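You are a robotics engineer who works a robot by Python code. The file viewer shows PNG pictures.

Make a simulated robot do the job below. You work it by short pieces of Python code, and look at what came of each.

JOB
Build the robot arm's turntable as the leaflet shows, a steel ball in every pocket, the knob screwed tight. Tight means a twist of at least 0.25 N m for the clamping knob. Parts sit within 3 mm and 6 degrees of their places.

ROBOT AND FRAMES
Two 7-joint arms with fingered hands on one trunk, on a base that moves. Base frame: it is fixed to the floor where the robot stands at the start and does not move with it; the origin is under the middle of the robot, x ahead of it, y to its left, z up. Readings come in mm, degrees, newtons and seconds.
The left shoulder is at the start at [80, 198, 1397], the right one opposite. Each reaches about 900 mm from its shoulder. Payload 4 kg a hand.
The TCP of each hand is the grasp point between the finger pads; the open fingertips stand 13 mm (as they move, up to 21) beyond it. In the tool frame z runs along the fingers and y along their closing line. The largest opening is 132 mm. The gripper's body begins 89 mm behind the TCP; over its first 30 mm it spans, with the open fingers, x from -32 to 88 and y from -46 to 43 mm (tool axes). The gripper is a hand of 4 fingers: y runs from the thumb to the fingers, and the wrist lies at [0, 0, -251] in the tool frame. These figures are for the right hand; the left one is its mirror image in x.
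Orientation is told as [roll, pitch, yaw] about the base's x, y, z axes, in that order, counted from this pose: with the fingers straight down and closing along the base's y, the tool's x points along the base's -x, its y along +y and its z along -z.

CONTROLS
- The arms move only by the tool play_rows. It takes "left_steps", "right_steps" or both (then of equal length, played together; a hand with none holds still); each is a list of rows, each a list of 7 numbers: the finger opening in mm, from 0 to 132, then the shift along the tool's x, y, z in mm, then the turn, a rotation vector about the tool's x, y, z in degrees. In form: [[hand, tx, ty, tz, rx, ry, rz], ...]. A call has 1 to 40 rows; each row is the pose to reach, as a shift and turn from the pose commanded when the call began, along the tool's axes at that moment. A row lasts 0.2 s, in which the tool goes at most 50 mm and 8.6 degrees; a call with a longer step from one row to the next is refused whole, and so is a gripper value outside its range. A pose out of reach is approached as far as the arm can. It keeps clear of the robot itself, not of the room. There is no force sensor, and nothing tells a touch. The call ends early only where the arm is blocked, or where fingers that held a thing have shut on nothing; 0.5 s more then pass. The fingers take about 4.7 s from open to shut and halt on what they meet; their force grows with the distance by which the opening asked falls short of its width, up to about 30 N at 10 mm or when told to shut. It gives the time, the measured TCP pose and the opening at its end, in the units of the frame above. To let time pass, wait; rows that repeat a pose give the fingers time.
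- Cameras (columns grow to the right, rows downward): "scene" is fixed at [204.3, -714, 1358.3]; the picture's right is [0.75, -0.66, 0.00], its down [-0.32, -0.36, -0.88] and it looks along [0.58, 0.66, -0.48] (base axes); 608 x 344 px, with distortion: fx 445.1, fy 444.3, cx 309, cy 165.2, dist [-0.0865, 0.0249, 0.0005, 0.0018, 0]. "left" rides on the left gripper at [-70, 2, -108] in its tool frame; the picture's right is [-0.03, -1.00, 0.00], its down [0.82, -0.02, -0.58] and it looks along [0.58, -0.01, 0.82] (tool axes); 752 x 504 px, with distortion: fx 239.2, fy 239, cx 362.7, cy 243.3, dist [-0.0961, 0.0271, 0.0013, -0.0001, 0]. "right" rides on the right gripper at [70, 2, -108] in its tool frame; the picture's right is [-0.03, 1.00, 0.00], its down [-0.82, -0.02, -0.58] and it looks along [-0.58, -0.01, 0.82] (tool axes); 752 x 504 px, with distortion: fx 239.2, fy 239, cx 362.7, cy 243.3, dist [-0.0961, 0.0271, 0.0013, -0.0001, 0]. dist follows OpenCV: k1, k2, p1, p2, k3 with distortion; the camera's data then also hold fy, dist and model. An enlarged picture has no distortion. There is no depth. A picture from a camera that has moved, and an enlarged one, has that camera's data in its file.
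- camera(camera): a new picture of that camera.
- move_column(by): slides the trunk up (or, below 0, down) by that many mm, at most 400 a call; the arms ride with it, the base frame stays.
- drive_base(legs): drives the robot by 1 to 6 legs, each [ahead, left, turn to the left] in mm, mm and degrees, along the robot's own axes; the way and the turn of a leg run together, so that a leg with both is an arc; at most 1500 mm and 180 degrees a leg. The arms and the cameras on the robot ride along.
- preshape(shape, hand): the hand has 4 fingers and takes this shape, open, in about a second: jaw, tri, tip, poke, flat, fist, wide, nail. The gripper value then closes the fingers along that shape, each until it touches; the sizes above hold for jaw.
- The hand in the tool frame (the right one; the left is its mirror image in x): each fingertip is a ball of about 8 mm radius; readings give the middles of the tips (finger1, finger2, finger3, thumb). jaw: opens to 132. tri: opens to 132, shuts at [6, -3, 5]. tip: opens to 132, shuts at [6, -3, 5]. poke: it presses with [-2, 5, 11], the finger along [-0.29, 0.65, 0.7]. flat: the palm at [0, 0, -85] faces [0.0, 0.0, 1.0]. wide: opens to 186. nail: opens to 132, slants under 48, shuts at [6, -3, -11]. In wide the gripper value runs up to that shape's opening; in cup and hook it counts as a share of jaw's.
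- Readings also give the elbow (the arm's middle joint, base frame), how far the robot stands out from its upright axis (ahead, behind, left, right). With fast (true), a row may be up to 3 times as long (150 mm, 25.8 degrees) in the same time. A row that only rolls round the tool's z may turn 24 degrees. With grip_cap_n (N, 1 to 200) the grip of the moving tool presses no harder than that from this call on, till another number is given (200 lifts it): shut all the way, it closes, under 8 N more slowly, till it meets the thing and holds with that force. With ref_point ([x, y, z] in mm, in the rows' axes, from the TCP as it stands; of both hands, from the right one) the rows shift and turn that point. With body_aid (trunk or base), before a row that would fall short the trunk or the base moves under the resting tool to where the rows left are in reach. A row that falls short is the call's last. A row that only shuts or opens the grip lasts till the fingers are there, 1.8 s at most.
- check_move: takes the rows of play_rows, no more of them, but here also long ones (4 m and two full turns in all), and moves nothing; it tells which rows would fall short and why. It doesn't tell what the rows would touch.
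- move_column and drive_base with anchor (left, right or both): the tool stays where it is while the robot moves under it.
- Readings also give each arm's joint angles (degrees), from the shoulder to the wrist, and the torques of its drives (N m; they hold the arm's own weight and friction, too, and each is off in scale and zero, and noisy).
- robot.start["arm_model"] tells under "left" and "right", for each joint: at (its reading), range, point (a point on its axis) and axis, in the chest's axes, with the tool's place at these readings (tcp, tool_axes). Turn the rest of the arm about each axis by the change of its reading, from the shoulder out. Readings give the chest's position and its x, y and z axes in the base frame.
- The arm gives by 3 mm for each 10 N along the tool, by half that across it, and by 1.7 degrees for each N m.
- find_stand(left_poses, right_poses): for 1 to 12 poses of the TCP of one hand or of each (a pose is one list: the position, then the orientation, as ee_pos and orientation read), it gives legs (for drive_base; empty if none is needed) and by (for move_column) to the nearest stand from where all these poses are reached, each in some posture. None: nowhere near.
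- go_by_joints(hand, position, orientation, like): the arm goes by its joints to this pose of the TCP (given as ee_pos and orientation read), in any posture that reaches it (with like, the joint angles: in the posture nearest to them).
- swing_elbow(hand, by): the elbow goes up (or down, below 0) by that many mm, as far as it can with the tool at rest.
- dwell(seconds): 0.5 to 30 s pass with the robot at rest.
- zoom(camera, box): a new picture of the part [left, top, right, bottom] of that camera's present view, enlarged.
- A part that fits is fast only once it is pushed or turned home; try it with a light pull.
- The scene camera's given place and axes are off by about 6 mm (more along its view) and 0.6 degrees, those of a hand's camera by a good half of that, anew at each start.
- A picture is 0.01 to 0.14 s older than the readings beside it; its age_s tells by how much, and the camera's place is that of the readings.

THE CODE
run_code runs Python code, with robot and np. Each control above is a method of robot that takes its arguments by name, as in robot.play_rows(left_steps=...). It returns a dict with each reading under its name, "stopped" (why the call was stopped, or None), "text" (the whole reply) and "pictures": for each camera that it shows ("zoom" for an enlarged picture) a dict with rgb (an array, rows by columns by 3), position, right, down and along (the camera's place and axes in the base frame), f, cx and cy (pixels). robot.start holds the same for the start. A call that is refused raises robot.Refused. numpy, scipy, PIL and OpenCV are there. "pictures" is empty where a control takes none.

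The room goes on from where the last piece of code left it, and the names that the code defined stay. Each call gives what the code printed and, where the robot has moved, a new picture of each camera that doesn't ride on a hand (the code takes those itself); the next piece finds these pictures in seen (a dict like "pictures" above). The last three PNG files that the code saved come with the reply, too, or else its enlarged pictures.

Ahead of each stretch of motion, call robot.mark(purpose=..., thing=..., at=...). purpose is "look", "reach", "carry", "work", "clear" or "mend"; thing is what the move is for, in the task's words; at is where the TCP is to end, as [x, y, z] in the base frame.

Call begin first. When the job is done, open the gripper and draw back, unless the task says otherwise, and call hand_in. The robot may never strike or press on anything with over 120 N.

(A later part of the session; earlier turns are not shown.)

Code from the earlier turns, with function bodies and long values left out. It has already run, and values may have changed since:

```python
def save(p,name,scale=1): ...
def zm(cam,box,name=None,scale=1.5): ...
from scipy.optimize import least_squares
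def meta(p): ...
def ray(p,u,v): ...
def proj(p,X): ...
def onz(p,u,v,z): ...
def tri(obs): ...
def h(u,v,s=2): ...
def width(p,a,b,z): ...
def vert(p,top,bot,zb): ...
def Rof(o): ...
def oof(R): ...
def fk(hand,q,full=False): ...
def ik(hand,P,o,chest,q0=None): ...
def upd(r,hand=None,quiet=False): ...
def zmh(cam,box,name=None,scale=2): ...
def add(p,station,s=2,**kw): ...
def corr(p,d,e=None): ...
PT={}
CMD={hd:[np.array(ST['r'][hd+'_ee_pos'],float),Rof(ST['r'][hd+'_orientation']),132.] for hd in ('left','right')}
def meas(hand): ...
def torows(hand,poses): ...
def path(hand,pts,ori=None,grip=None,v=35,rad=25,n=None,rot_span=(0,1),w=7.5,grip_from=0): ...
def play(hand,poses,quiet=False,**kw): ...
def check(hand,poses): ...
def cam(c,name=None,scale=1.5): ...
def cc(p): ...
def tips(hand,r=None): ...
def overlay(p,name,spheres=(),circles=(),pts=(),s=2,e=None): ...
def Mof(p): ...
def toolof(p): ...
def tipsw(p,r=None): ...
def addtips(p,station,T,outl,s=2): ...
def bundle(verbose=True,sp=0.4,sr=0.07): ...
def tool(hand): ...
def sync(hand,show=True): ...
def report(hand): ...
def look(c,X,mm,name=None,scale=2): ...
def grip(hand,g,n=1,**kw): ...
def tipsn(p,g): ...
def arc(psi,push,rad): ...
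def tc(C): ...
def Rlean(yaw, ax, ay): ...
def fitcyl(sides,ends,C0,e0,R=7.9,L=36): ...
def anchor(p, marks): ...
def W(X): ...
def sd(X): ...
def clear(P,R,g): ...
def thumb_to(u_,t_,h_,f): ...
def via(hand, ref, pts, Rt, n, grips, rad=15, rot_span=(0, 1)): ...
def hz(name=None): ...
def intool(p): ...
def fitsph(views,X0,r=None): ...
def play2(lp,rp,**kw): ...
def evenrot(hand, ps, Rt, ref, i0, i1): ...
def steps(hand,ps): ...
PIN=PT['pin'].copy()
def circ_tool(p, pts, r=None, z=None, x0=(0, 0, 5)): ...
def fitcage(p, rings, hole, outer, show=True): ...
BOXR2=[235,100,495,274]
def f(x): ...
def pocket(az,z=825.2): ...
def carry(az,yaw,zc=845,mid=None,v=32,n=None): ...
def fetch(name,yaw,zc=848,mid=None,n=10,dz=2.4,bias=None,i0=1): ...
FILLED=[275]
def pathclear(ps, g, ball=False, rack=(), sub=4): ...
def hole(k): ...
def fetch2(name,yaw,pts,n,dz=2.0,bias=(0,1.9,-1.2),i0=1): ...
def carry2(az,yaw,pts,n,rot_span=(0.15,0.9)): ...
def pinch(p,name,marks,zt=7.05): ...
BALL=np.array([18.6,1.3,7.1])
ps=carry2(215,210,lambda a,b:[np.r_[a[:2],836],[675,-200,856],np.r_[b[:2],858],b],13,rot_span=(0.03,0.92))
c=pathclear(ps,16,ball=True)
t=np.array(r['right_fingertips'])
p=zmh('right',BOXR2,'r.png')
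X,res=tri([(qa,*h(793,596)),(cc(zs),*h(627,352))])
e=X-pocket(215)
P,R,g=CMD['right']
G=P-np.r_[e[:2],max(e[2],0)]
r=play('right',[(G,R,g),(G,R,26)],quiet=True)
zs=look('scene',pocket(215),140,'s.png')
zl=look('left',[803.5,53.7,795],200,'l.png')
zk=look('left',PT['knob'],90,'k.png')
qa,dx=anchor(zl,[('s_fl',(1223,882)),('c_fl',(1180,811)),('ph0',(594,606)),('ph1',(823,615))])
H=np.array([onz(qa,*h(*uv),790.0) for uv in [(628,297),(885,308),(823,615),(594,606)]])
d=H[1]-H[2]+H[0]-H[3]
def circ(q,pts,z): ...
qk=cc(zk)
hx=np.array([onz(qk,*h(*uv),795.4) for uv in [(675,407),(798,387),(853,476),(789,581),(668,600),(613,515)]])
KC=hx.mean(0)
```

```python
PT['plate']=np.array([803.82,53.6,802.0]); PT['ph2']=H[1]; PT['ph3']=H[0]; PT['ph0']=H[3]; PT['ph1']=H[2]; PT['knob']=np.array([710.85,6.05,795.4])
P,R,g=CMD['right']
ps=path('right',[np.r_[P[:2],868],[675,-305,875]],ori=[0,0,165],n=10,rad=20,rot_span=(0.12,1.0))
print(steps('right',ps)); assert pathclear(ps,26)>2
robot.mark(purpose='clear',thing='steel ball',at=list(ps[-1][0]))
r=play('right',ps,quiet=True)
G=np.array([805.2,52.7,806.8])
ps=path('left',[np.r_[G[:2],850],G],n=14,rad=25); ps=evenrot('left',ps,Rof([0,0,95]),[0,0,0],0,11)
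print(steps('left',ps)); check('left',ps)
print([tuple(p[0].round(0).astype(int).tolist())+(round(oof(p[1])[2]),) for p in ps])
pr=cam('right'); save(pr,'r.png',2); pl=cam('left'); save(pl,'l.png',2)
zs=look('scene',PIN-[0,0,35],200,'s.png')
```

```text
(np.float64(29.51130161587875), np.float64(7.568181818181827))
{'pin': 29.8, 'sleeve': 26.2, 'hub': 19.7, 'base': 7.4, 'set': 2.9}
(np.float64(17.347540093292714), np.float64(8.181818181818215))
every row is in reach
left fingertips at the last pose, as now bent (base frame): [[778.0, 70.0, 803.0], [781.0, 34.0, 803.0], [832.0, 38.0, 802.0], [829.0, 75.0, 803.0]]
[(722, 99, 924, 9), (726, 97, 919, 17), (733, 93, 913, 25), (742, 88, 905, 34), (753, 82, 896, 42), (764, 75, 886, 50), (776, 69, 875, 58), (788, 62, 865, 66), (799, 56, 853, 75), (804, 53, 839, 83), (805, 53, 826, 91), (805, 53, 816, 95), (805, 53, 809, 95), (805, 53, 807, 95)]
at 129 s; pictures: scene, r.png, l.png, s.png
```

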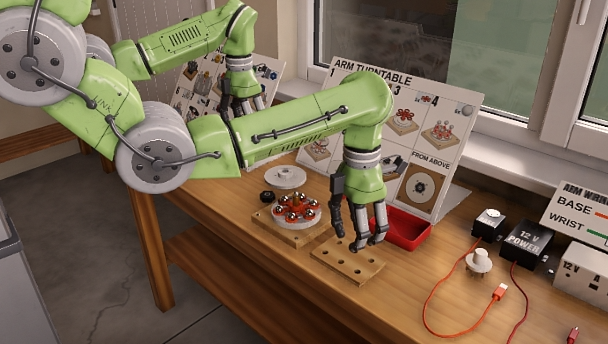

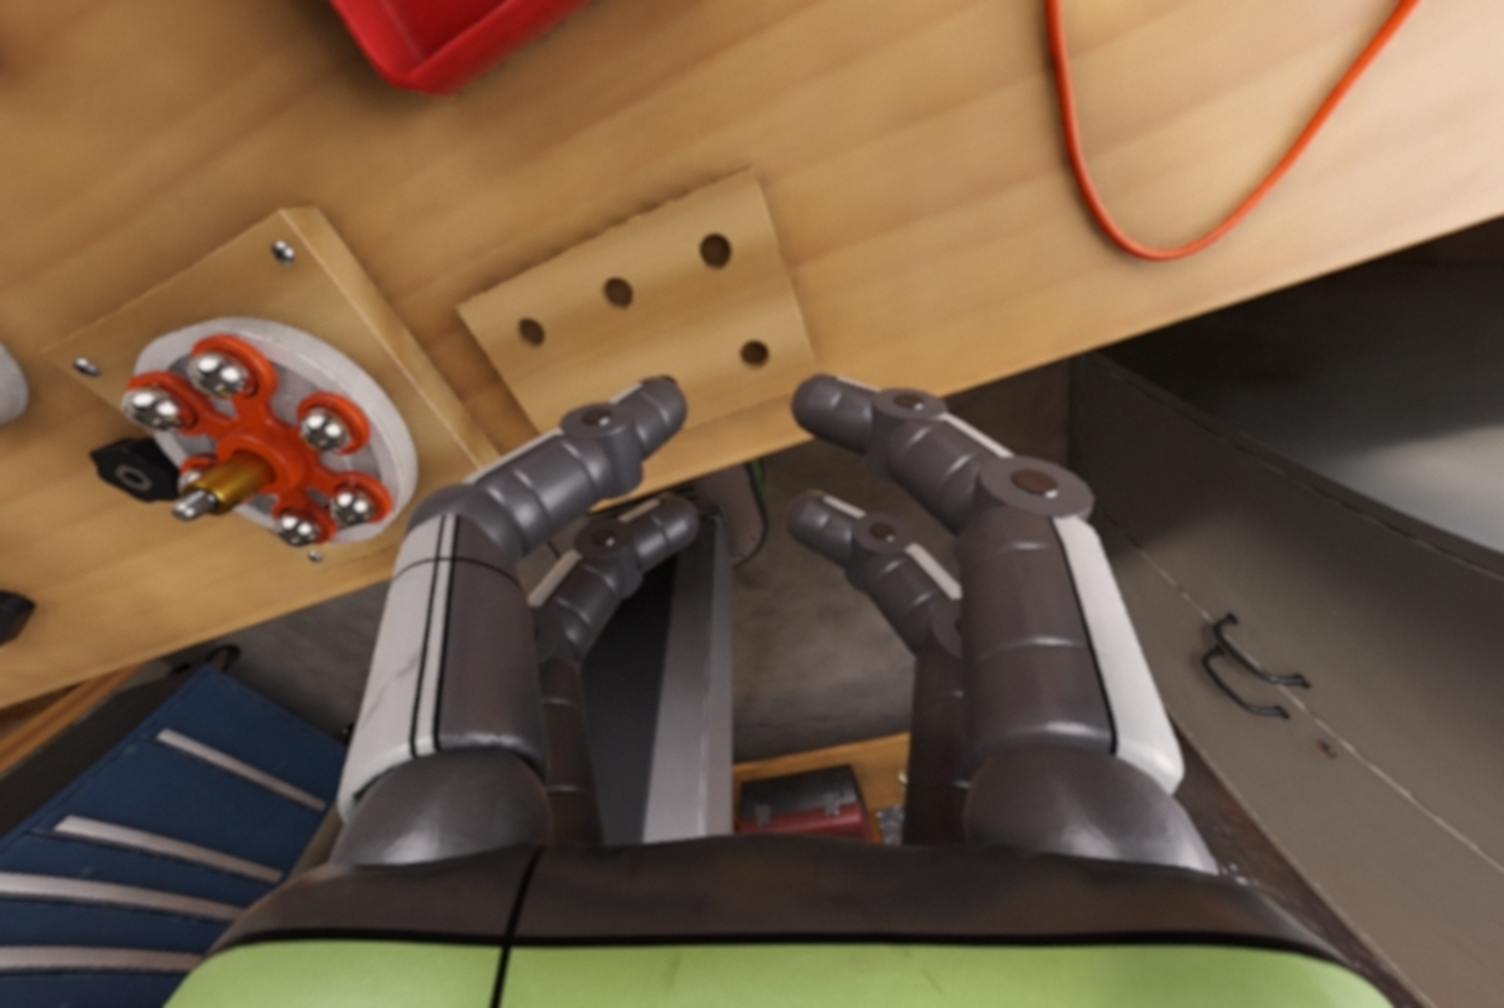

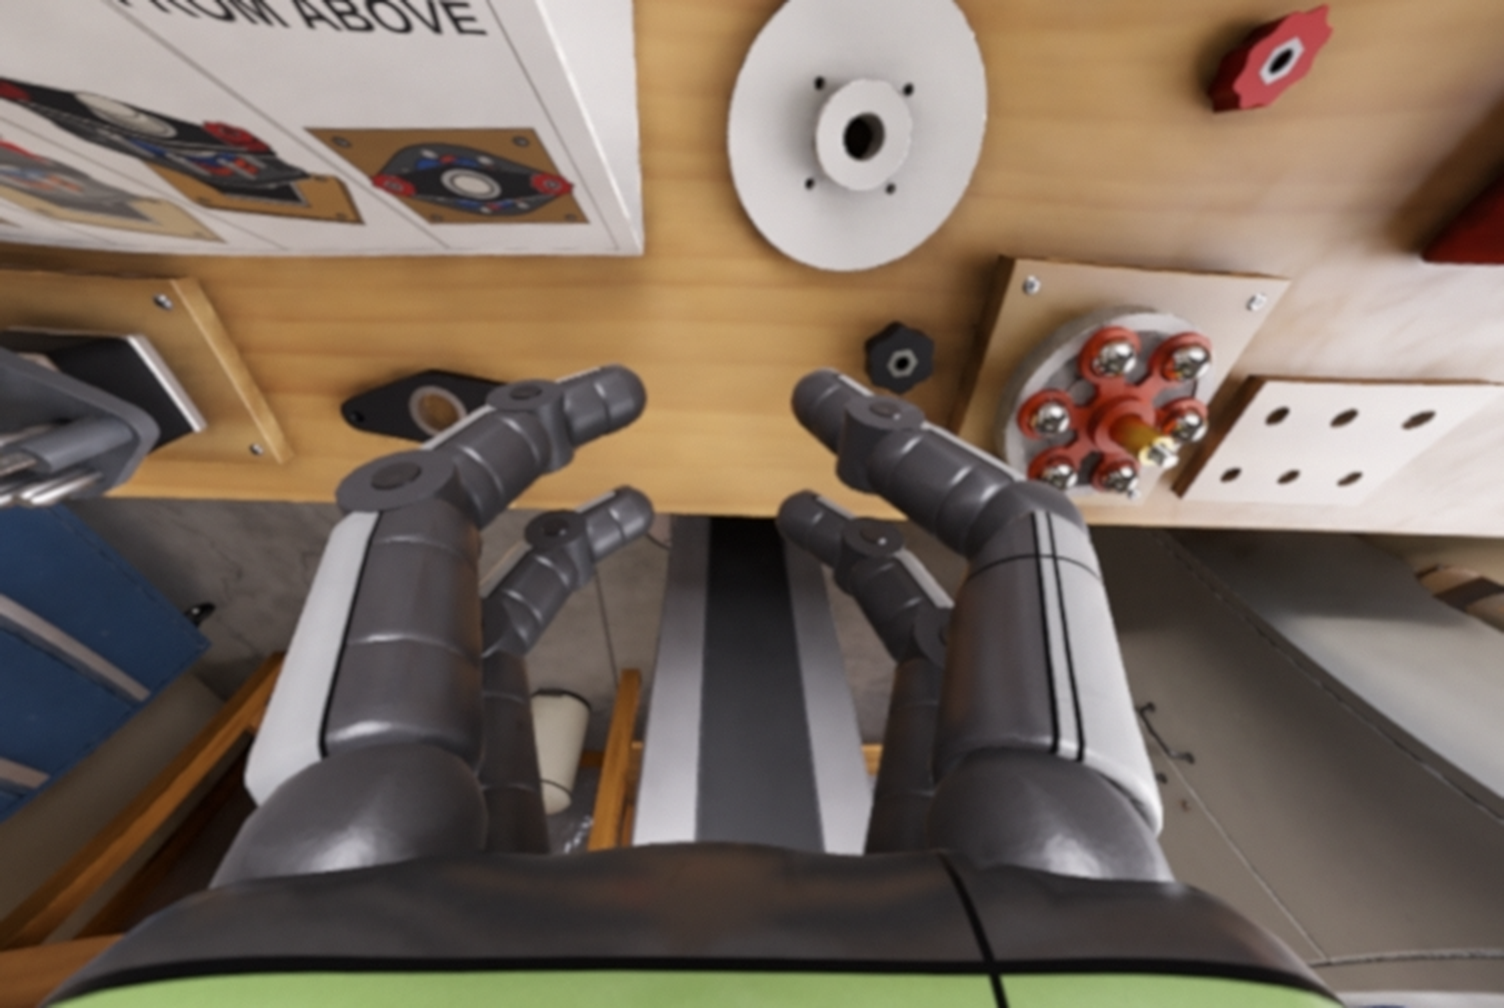

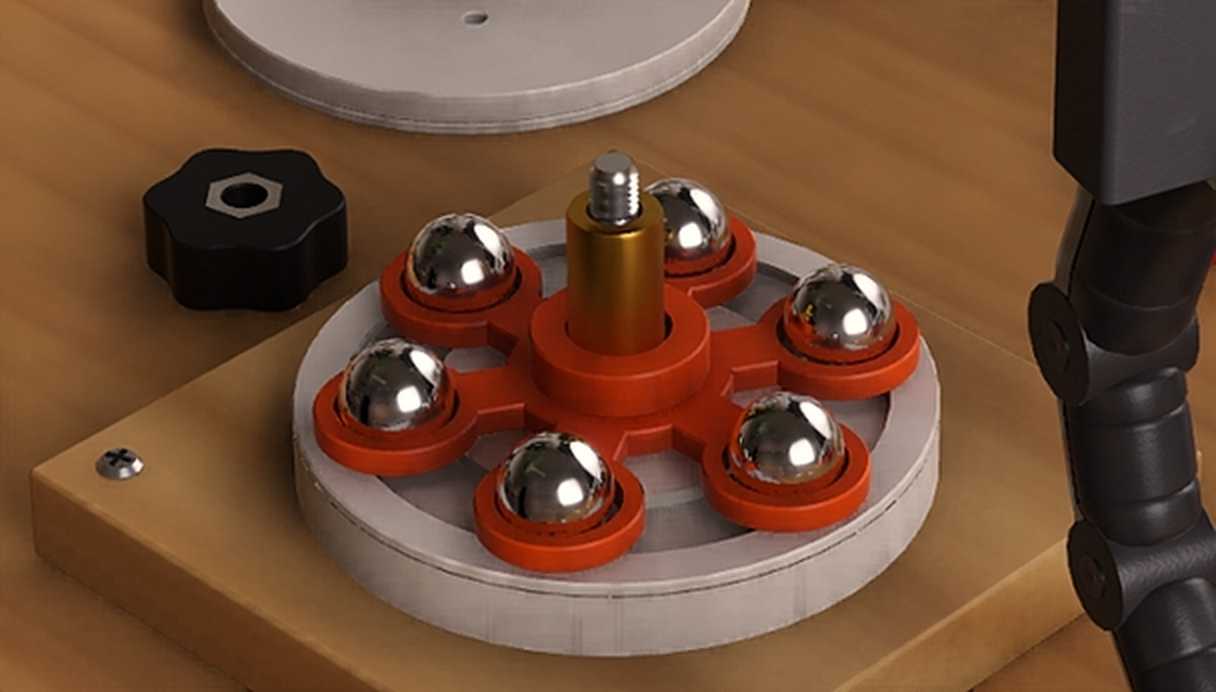

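```python
ZR_ref=look('right',PIN-[0,0,10],260,'rr.png')
robot.mark(purpose='reach',thing='top plate',at=list(G))
r=play('left',ps)
BOXL2=[232,100,492,274]
p=zmh('left',BOXL2,'l.png'); zs=look('scene',PT['plate'],140,'s.png')
q=cc(p)
for k in ['plate','ph0','ph1','ph2','ph3']: print(k,(proj(q,PT[k])+.5)*2-.5)
```

```text
stopped None clock 132.0
left [804.7, 54.6, 808.7] [0.3, -0.1, 95.3] grip 34.1 jaw 
 tips [[-18.0, 26.1, 4.6], [17.9, 26.4, 5.7], [18.0, -25.1, 5.5], [-18.9, -26.0, 5.6]] 
 q [-17.4, 17.0, 17.0, 51.7, 147.5, 103.7, -9.7] 
 tau [0.91, 13.64, 6.72, 7.63, -0.04, -0.11, 0.07]
 cmd [805.2  52.7 806.8] [ 0.  0. 95.] err [-0.5  1.9  1.9]
plate [718.7  775.72]
ph0 [542.87 551.39]
ph1 [561.49 847.22]
ph2 [875.67 856.59]
ph3 [907.7  561.63]
at 132 s; pictures: scene, rr.png, l.png, s.png
```

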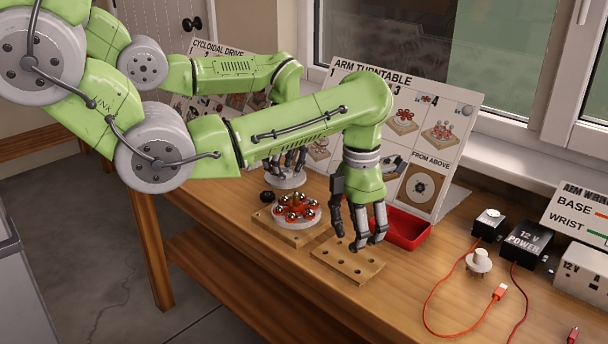

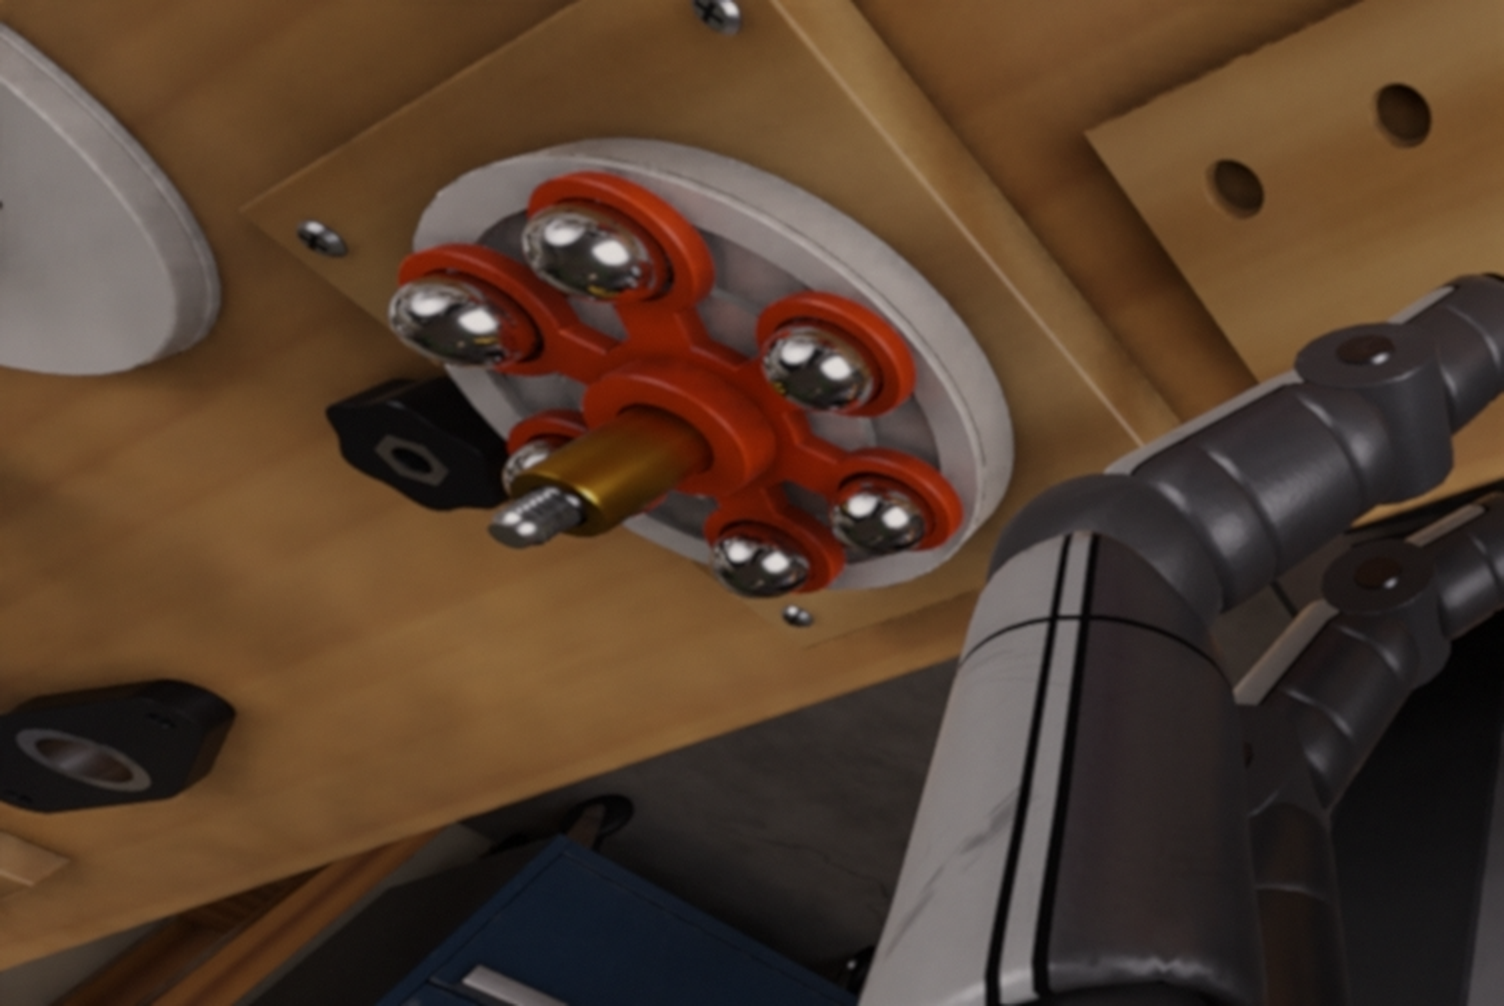

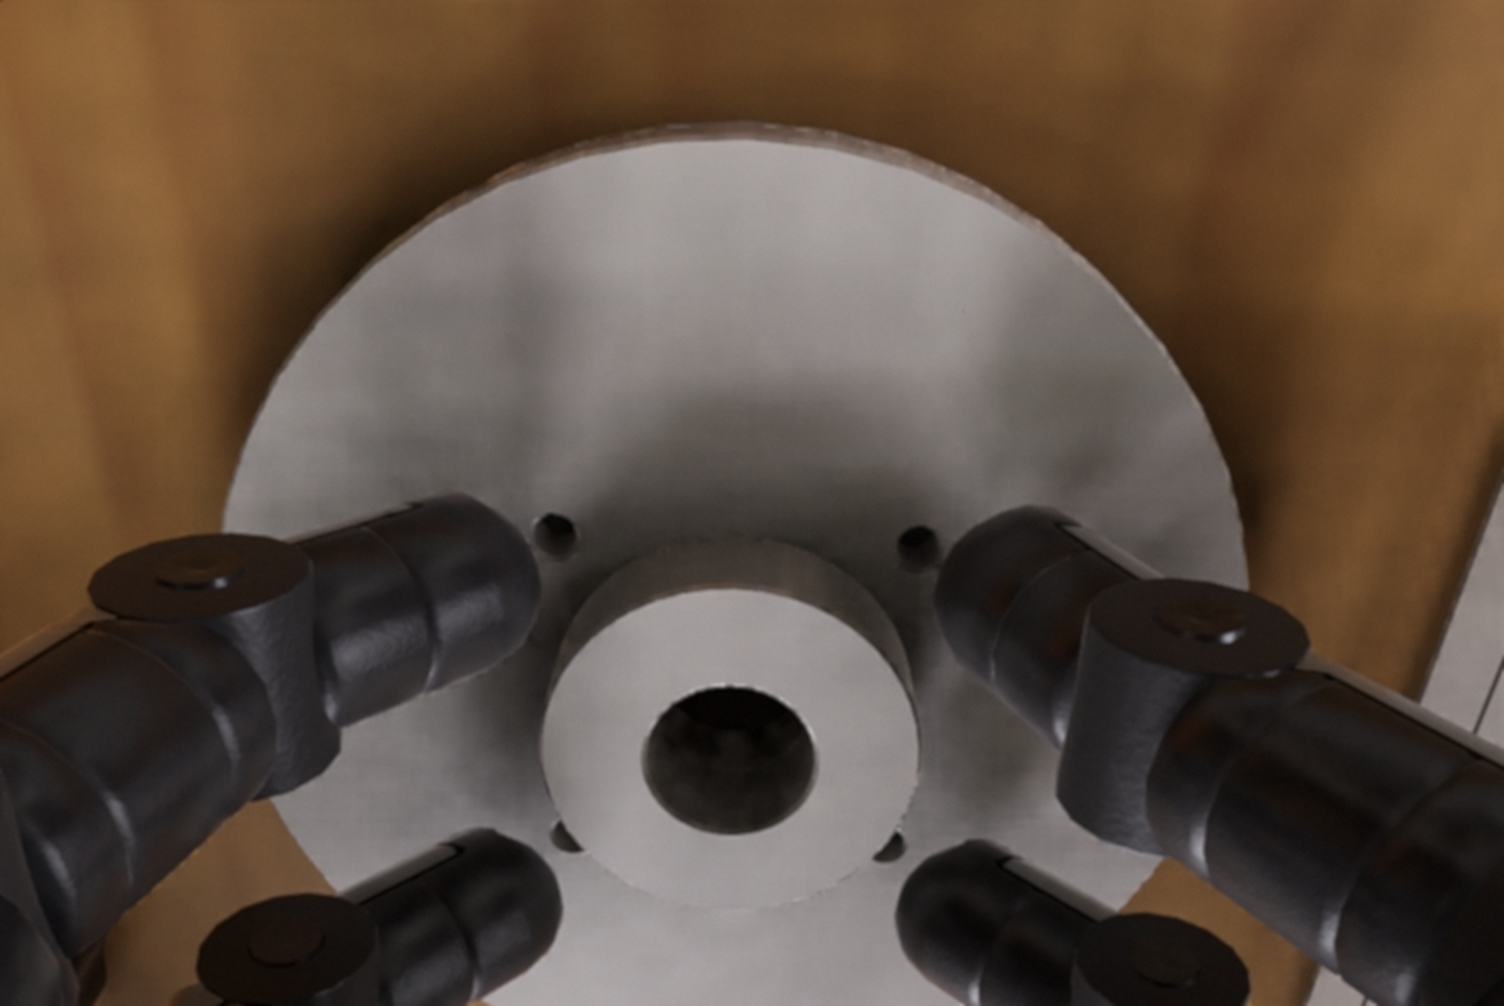

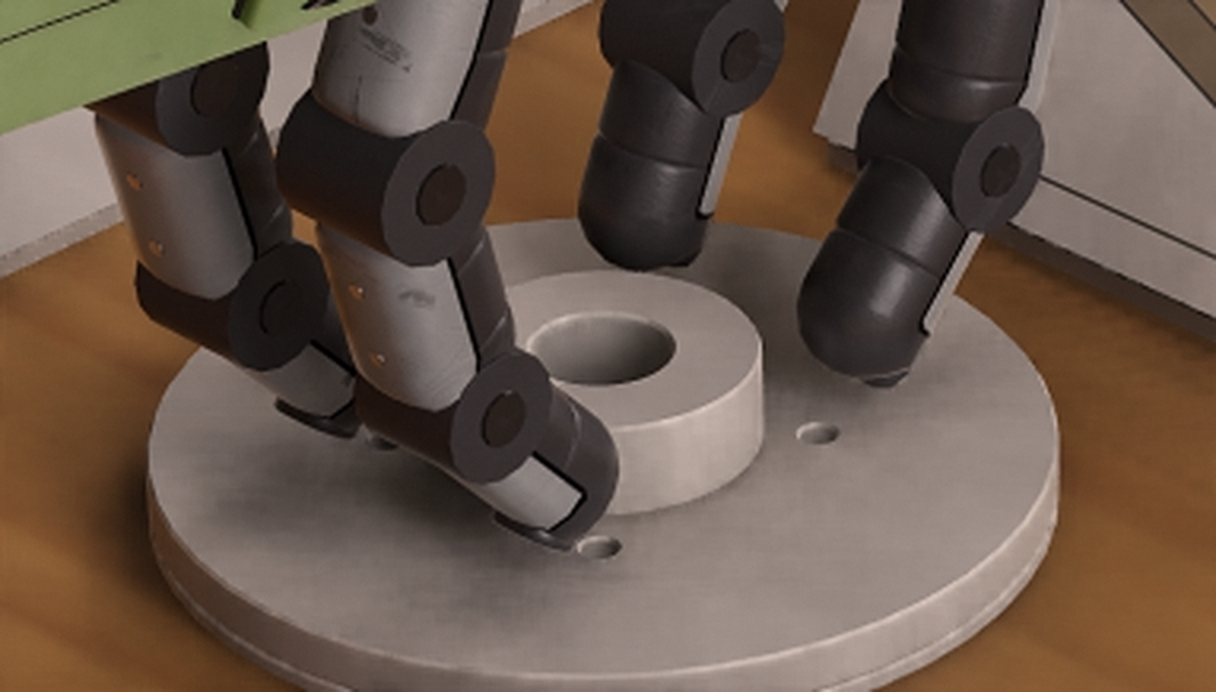

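```python
marks=[('plate',(730,761)),('ph0',(555,537)),('ph3',(919,549))]
qa,dx=anchor(p,marks); P,R=toolof(p); print('tool',P+dx,'hub top in tool',R.T@(PT['plate']-P-dx))
for k,uv in marks: print(((proj(qa,PT[k])+.5)*2-.5)-uv)
RIM=[(225,520),(275,380),(380,262),(550,170),(740,139),(900,167),(1060,245),(1170,355),(1243,520)]
print(circ(qa,RIM,790)); print(circ_tool(p,RIM,r=53.5,x0=(0,0,18)))
T=tipsn(p,35)+dx; print(T)
overlay(zs,'s.png',spheres=[(t,8) for t in T],circles=[(PT['plate'],18.8),(PT['plate'],8.6),(np.r_[PT['plate'][:2],790],53.5),(np.r_[PT['plate'][:2],790],18.8)])
```

```text
anchor shift [-0.99 -1.18  0.92]
tool [804.18  54.01 808.39] hub top in tool [0.39 0.37 6.39]
[0.07 0.91]
[-0.49  0.73]
[-0.1 -1. ]
(array([804.17,  53.01,  54.46]), np.float64(0.19842911731696944))
(array([-0.19,  0.  , 16.33]), np.float64(0.1948377765762146))
[[777.11  69.6  803.55]
 [780.43  33.75 803.43]
 [831.21  38.44 803.23]
 [827.89  74.29 803.34]]
at 132 s; pictures: s.png
```

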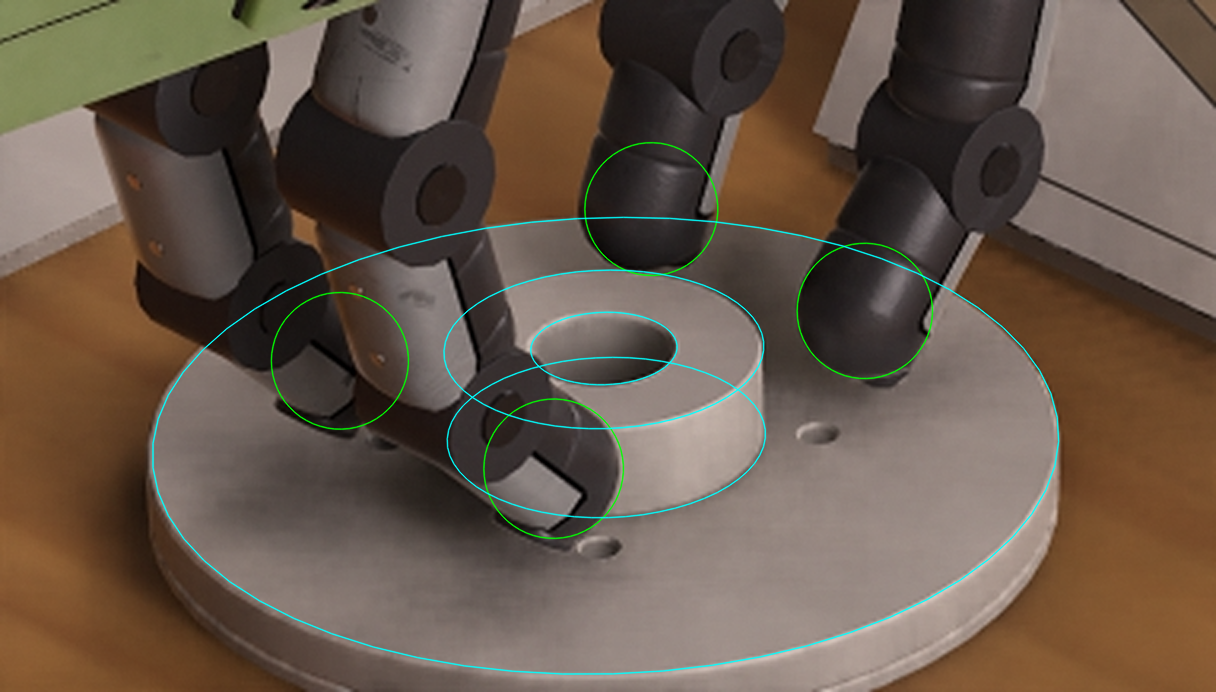

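```python
P,R,g=CMD['left']; G=P+R@np.array([0.2,0.2,3.9])
robot.mark(purpose='reach',thing='top plate',at=list(G))
r=play('left',[(G,R,g),(G,R,13)],grip_cap_n=4.0)
p=zmh('left',BOXL2,'l.png'); zs=look('scene',PT['plate'],140,'s.png')
```

```text
stopped None clock 133.3
left [803.6, 53.8, 803.5] [0.2, -0.1, 95.2] grip 21.1 jaw 
 tips [[-18.4, 17.5, 3.6], [18.9, 16.9, 3.7], [17.0, -16.9, 4.2], [-19.1, -17.2, 5.1]] 
 q [-17.5, 17.3, 16.4, 51.2, 148.1, 102.5, -9.2] 
 tau [0.71, 13.9, 6.93, 7.99, -0.11, -0.05, 0.09]
 cmd [805.02  52.48 802.9 ] [ 0.  0. 95.] err [-1.42  1.32  0.6 ]
at 133 s; pictures: scene, l.png, s.png
```

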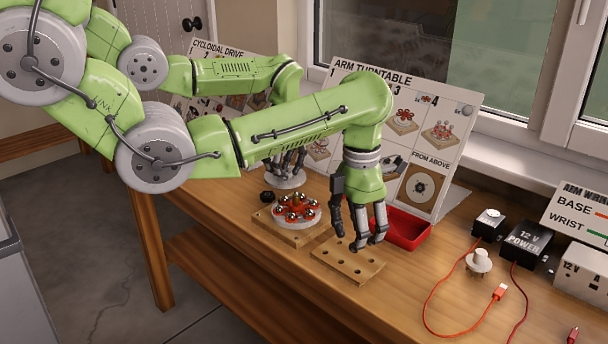

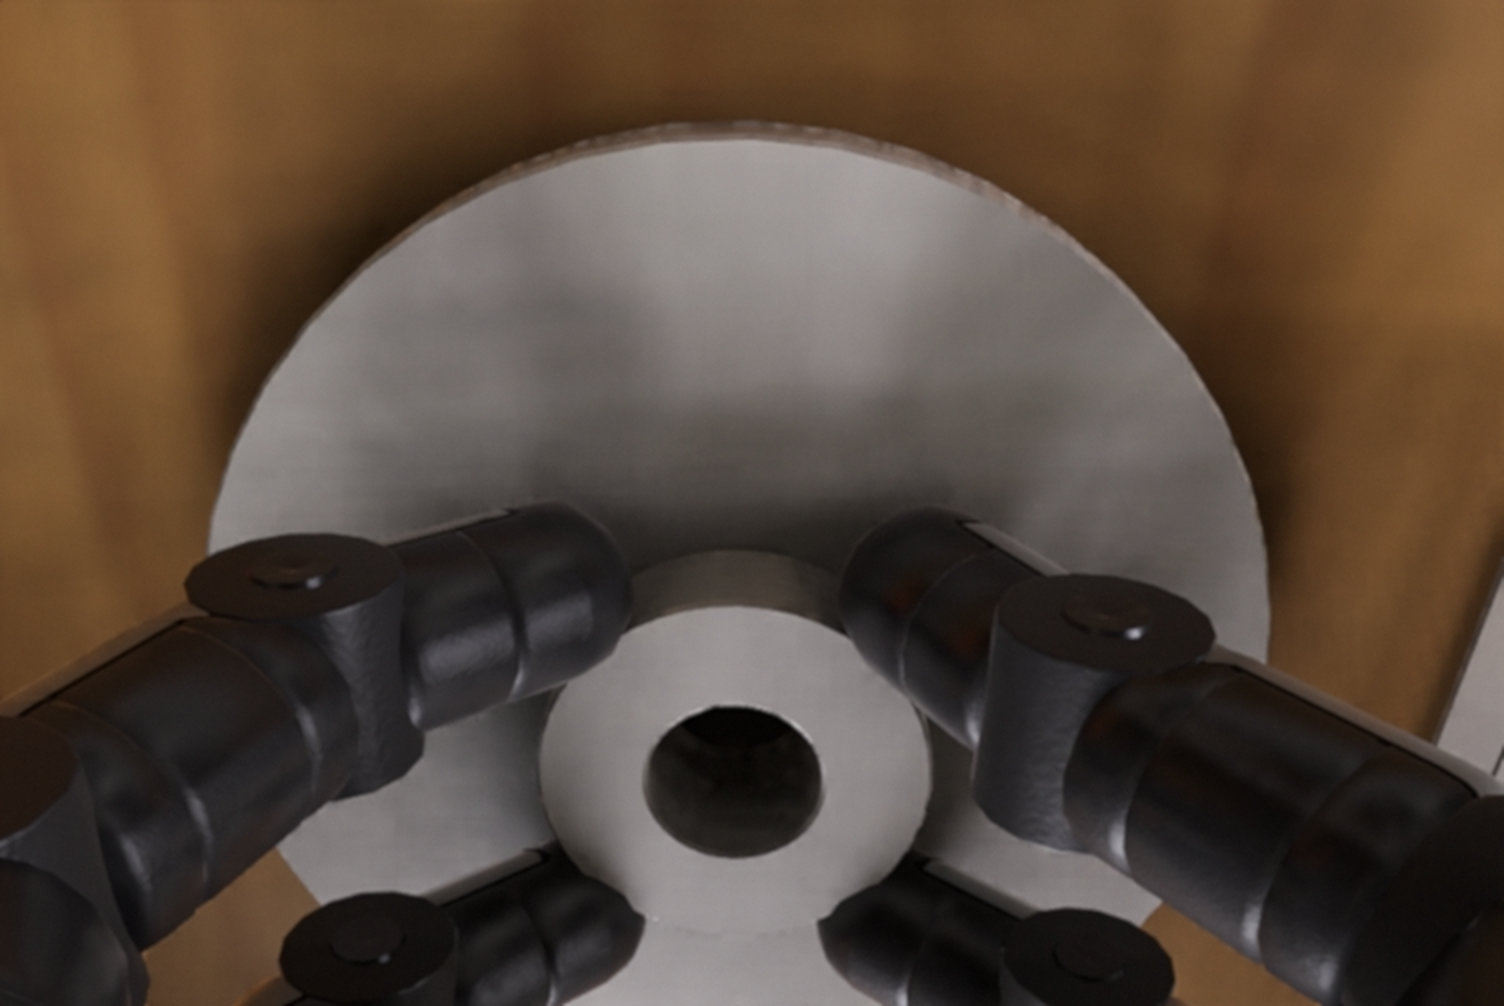

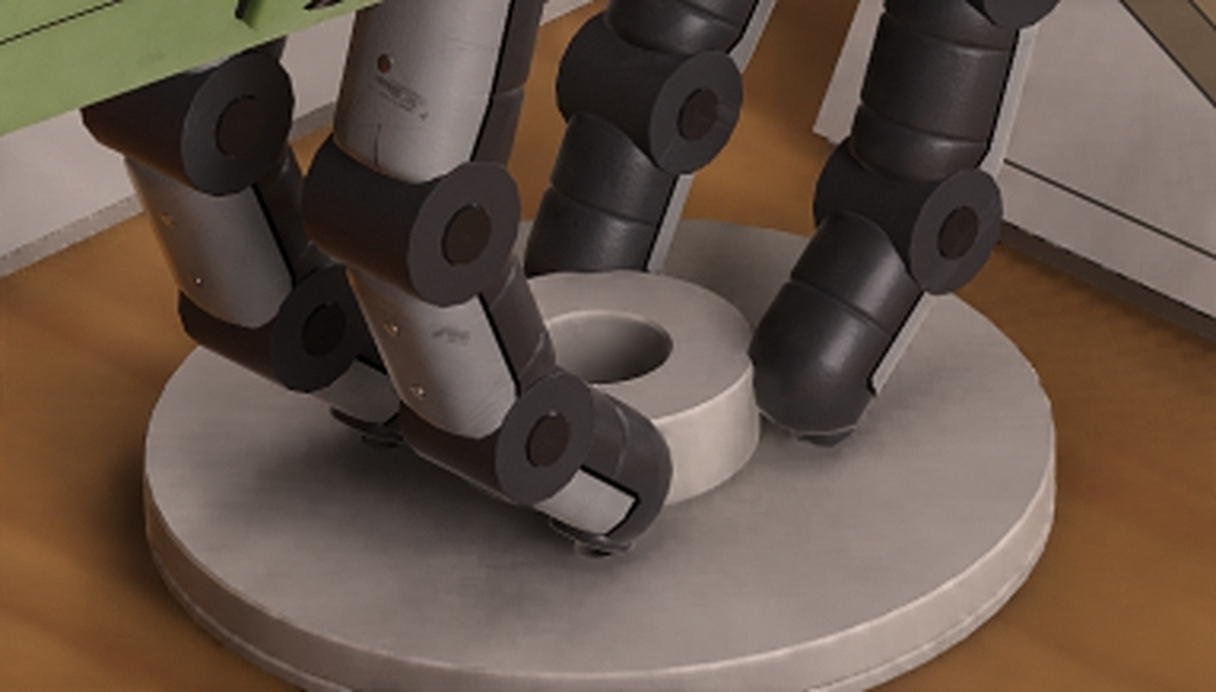

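```python
P,R,g=CMD['left']
robot.mark(purpose='carry',thing='top plate',at=list(P+[0,0,8.0]))
r=play('left',[(P+[0,0,d],R,13) for d in (0.6,2.0,4.5,8.0)])
p=zmh('left',BOXL2,'l.png'); zs=look('scene',PT['plate'],140,'s.png')
```

```text
stopped None clock 134.5
left [805.3, 54.0, 812.7] [0.2, 0.0, 95.2] grip 20.6 jaw 
 tips [[-18.4, 17.5, 3.6], [18.9, 16.9, 3.7], [18.1, -17.4, 4.7], [-19.1, -17.2, 5.1]] 
 q [-17.5, 16.3, 17.8, 52.4, 147.1, 104.7, -10.2] 
 tau [0.86, 14.05, 6.99, 8.03, -0.11, 0.07, -0.01]
 cmd [805.02  52.48 810.9 ] [ 0.  0. 95.] err [0.28 1.52 1.8 ]
at 135 s; pictures: scene, l.png, s.png
```

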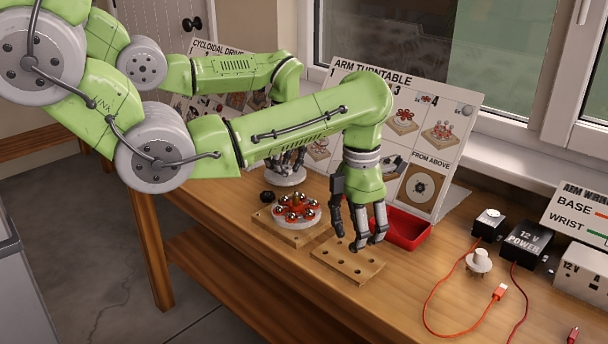

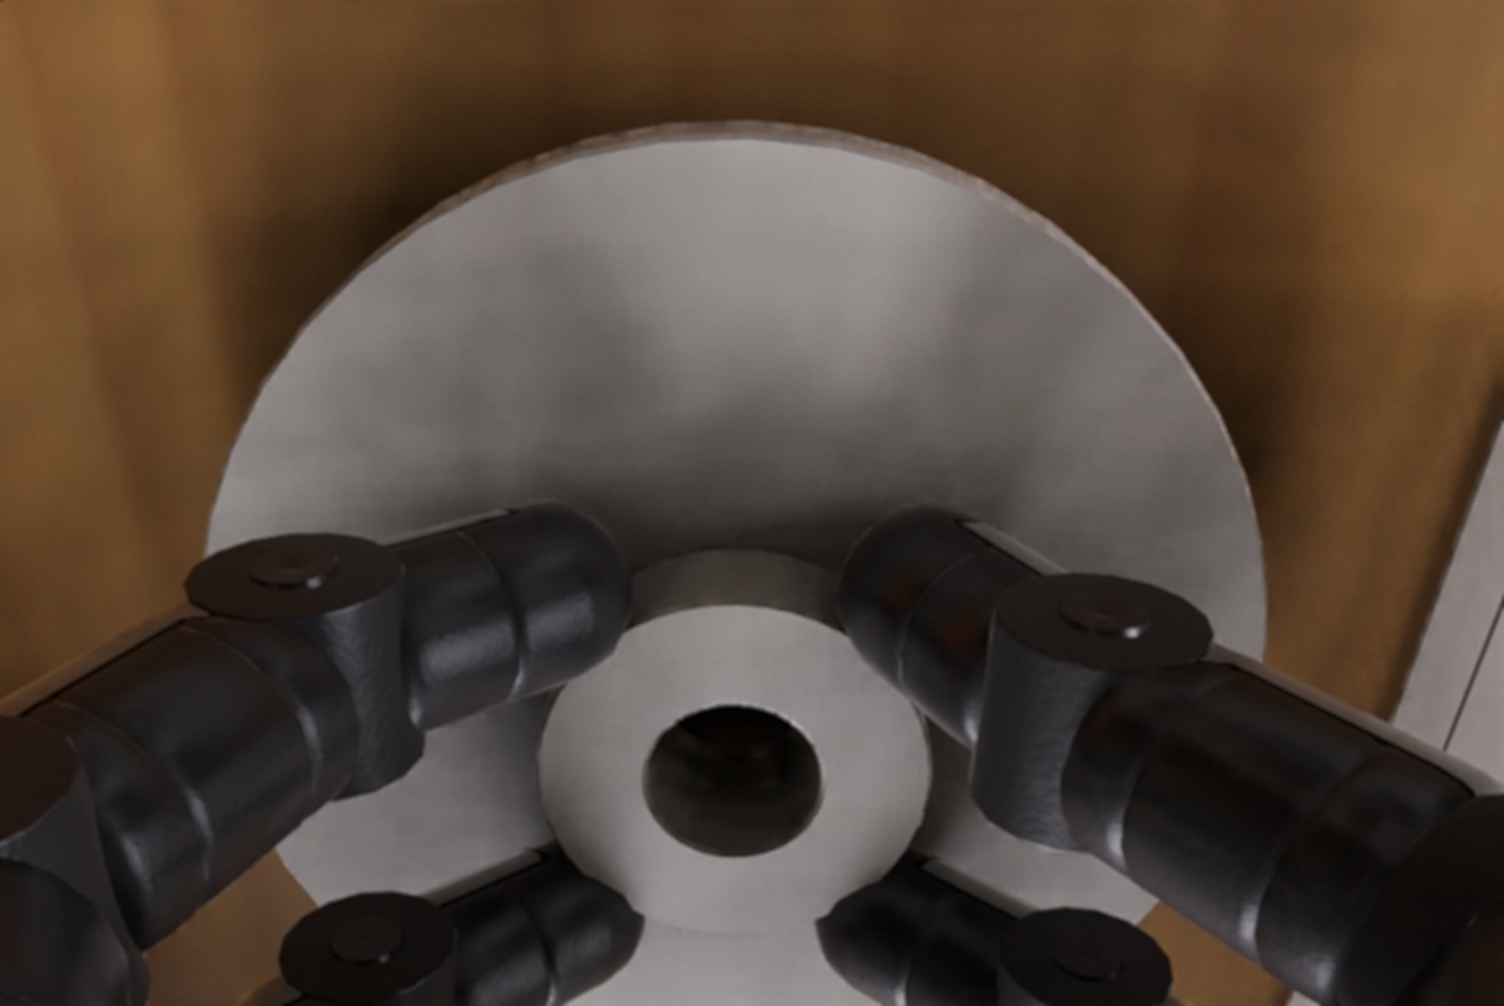

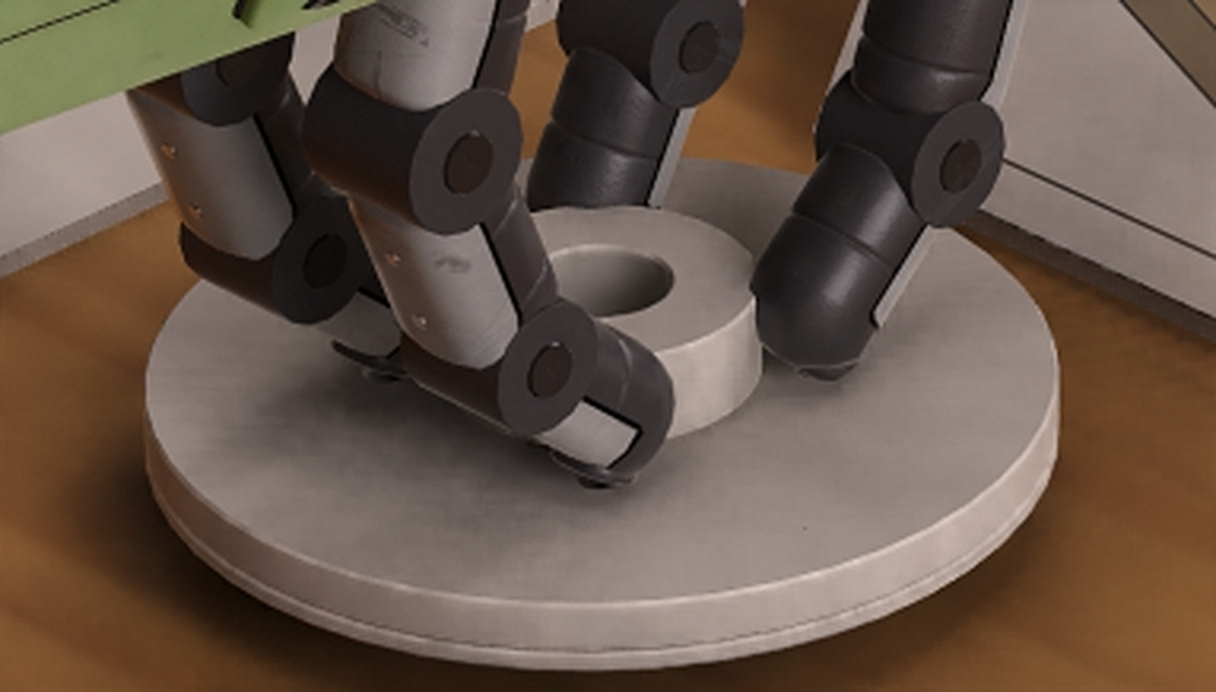

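```python
P,R,g=CMD['left']; G=np.array([PIN[0]+1.3,PIN[1]-1.3,884.0])
ps=path('left',[np.r_[P[:2],860],[760,-20,893],np.r_[G[:2],893],G],n=15,rad=25)
print(steps('left',ps)); check('left',ps); print([tuple(p[0].round(0).astype(int).tolist()) for p in ps])
robot.mark(purpose='carry',thing='top plate',at=list(G))
r=play('left',ps)
p=zmh('left',[182,70,542,311],'l.png'); zs=look('scene',PIN-[0,0,10],190,'s.png'); zr=look('right',PIN-[0,0,10],260,'rr.png')
```

```text
(np.float64(24.155946407203054), np.float64(0.0))
every row is in reach
left fingertips at the last pose, as now bent (base frame): [[689.0, -90.0, 881.0], [692.0, -126.0, 880.0], [726.0, -122.0, 879.0], [722.0, -86.0, 880.0]]
[(805, 52, 814), (805, 52, 823), (805, 52, 836), (803, 49, 853), (795, 37, 867), (784, 19, 875), (773, 1, 884), (761, -19, 890), (748, -39, 893), (736, -58, 893), (726, -76, 893), (717, -90, 893), (710, -102, 892), (707, -107, 887), (707, -107, 884)]
stopped None clock 138.0
left [706.7, -107.0, 885.1] [0.2, -0.1, 95.2] grip 20.6 jaw 
 tips [[-18.4, 17.5, 3.6], [18.9, 16.9, 3.7], [18.1, -17.4, 4.7], [-19.1, -17.2, 5.1]] 
 q [-40.5, 9.8, 27.4, 62.3, 136.8, 123.9, 2.6] 
 tau [0.78, 13.37, 7.43, 8.86, -0.07, 0.13, 0.01]
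 cmd [ 706.54 -106.92  884.  ] [ 0.  0. 95.] err [ 0.16 -0.08  1.1 ]
at 138 s; pictures: scene, l.png, s.png, rr.png
```

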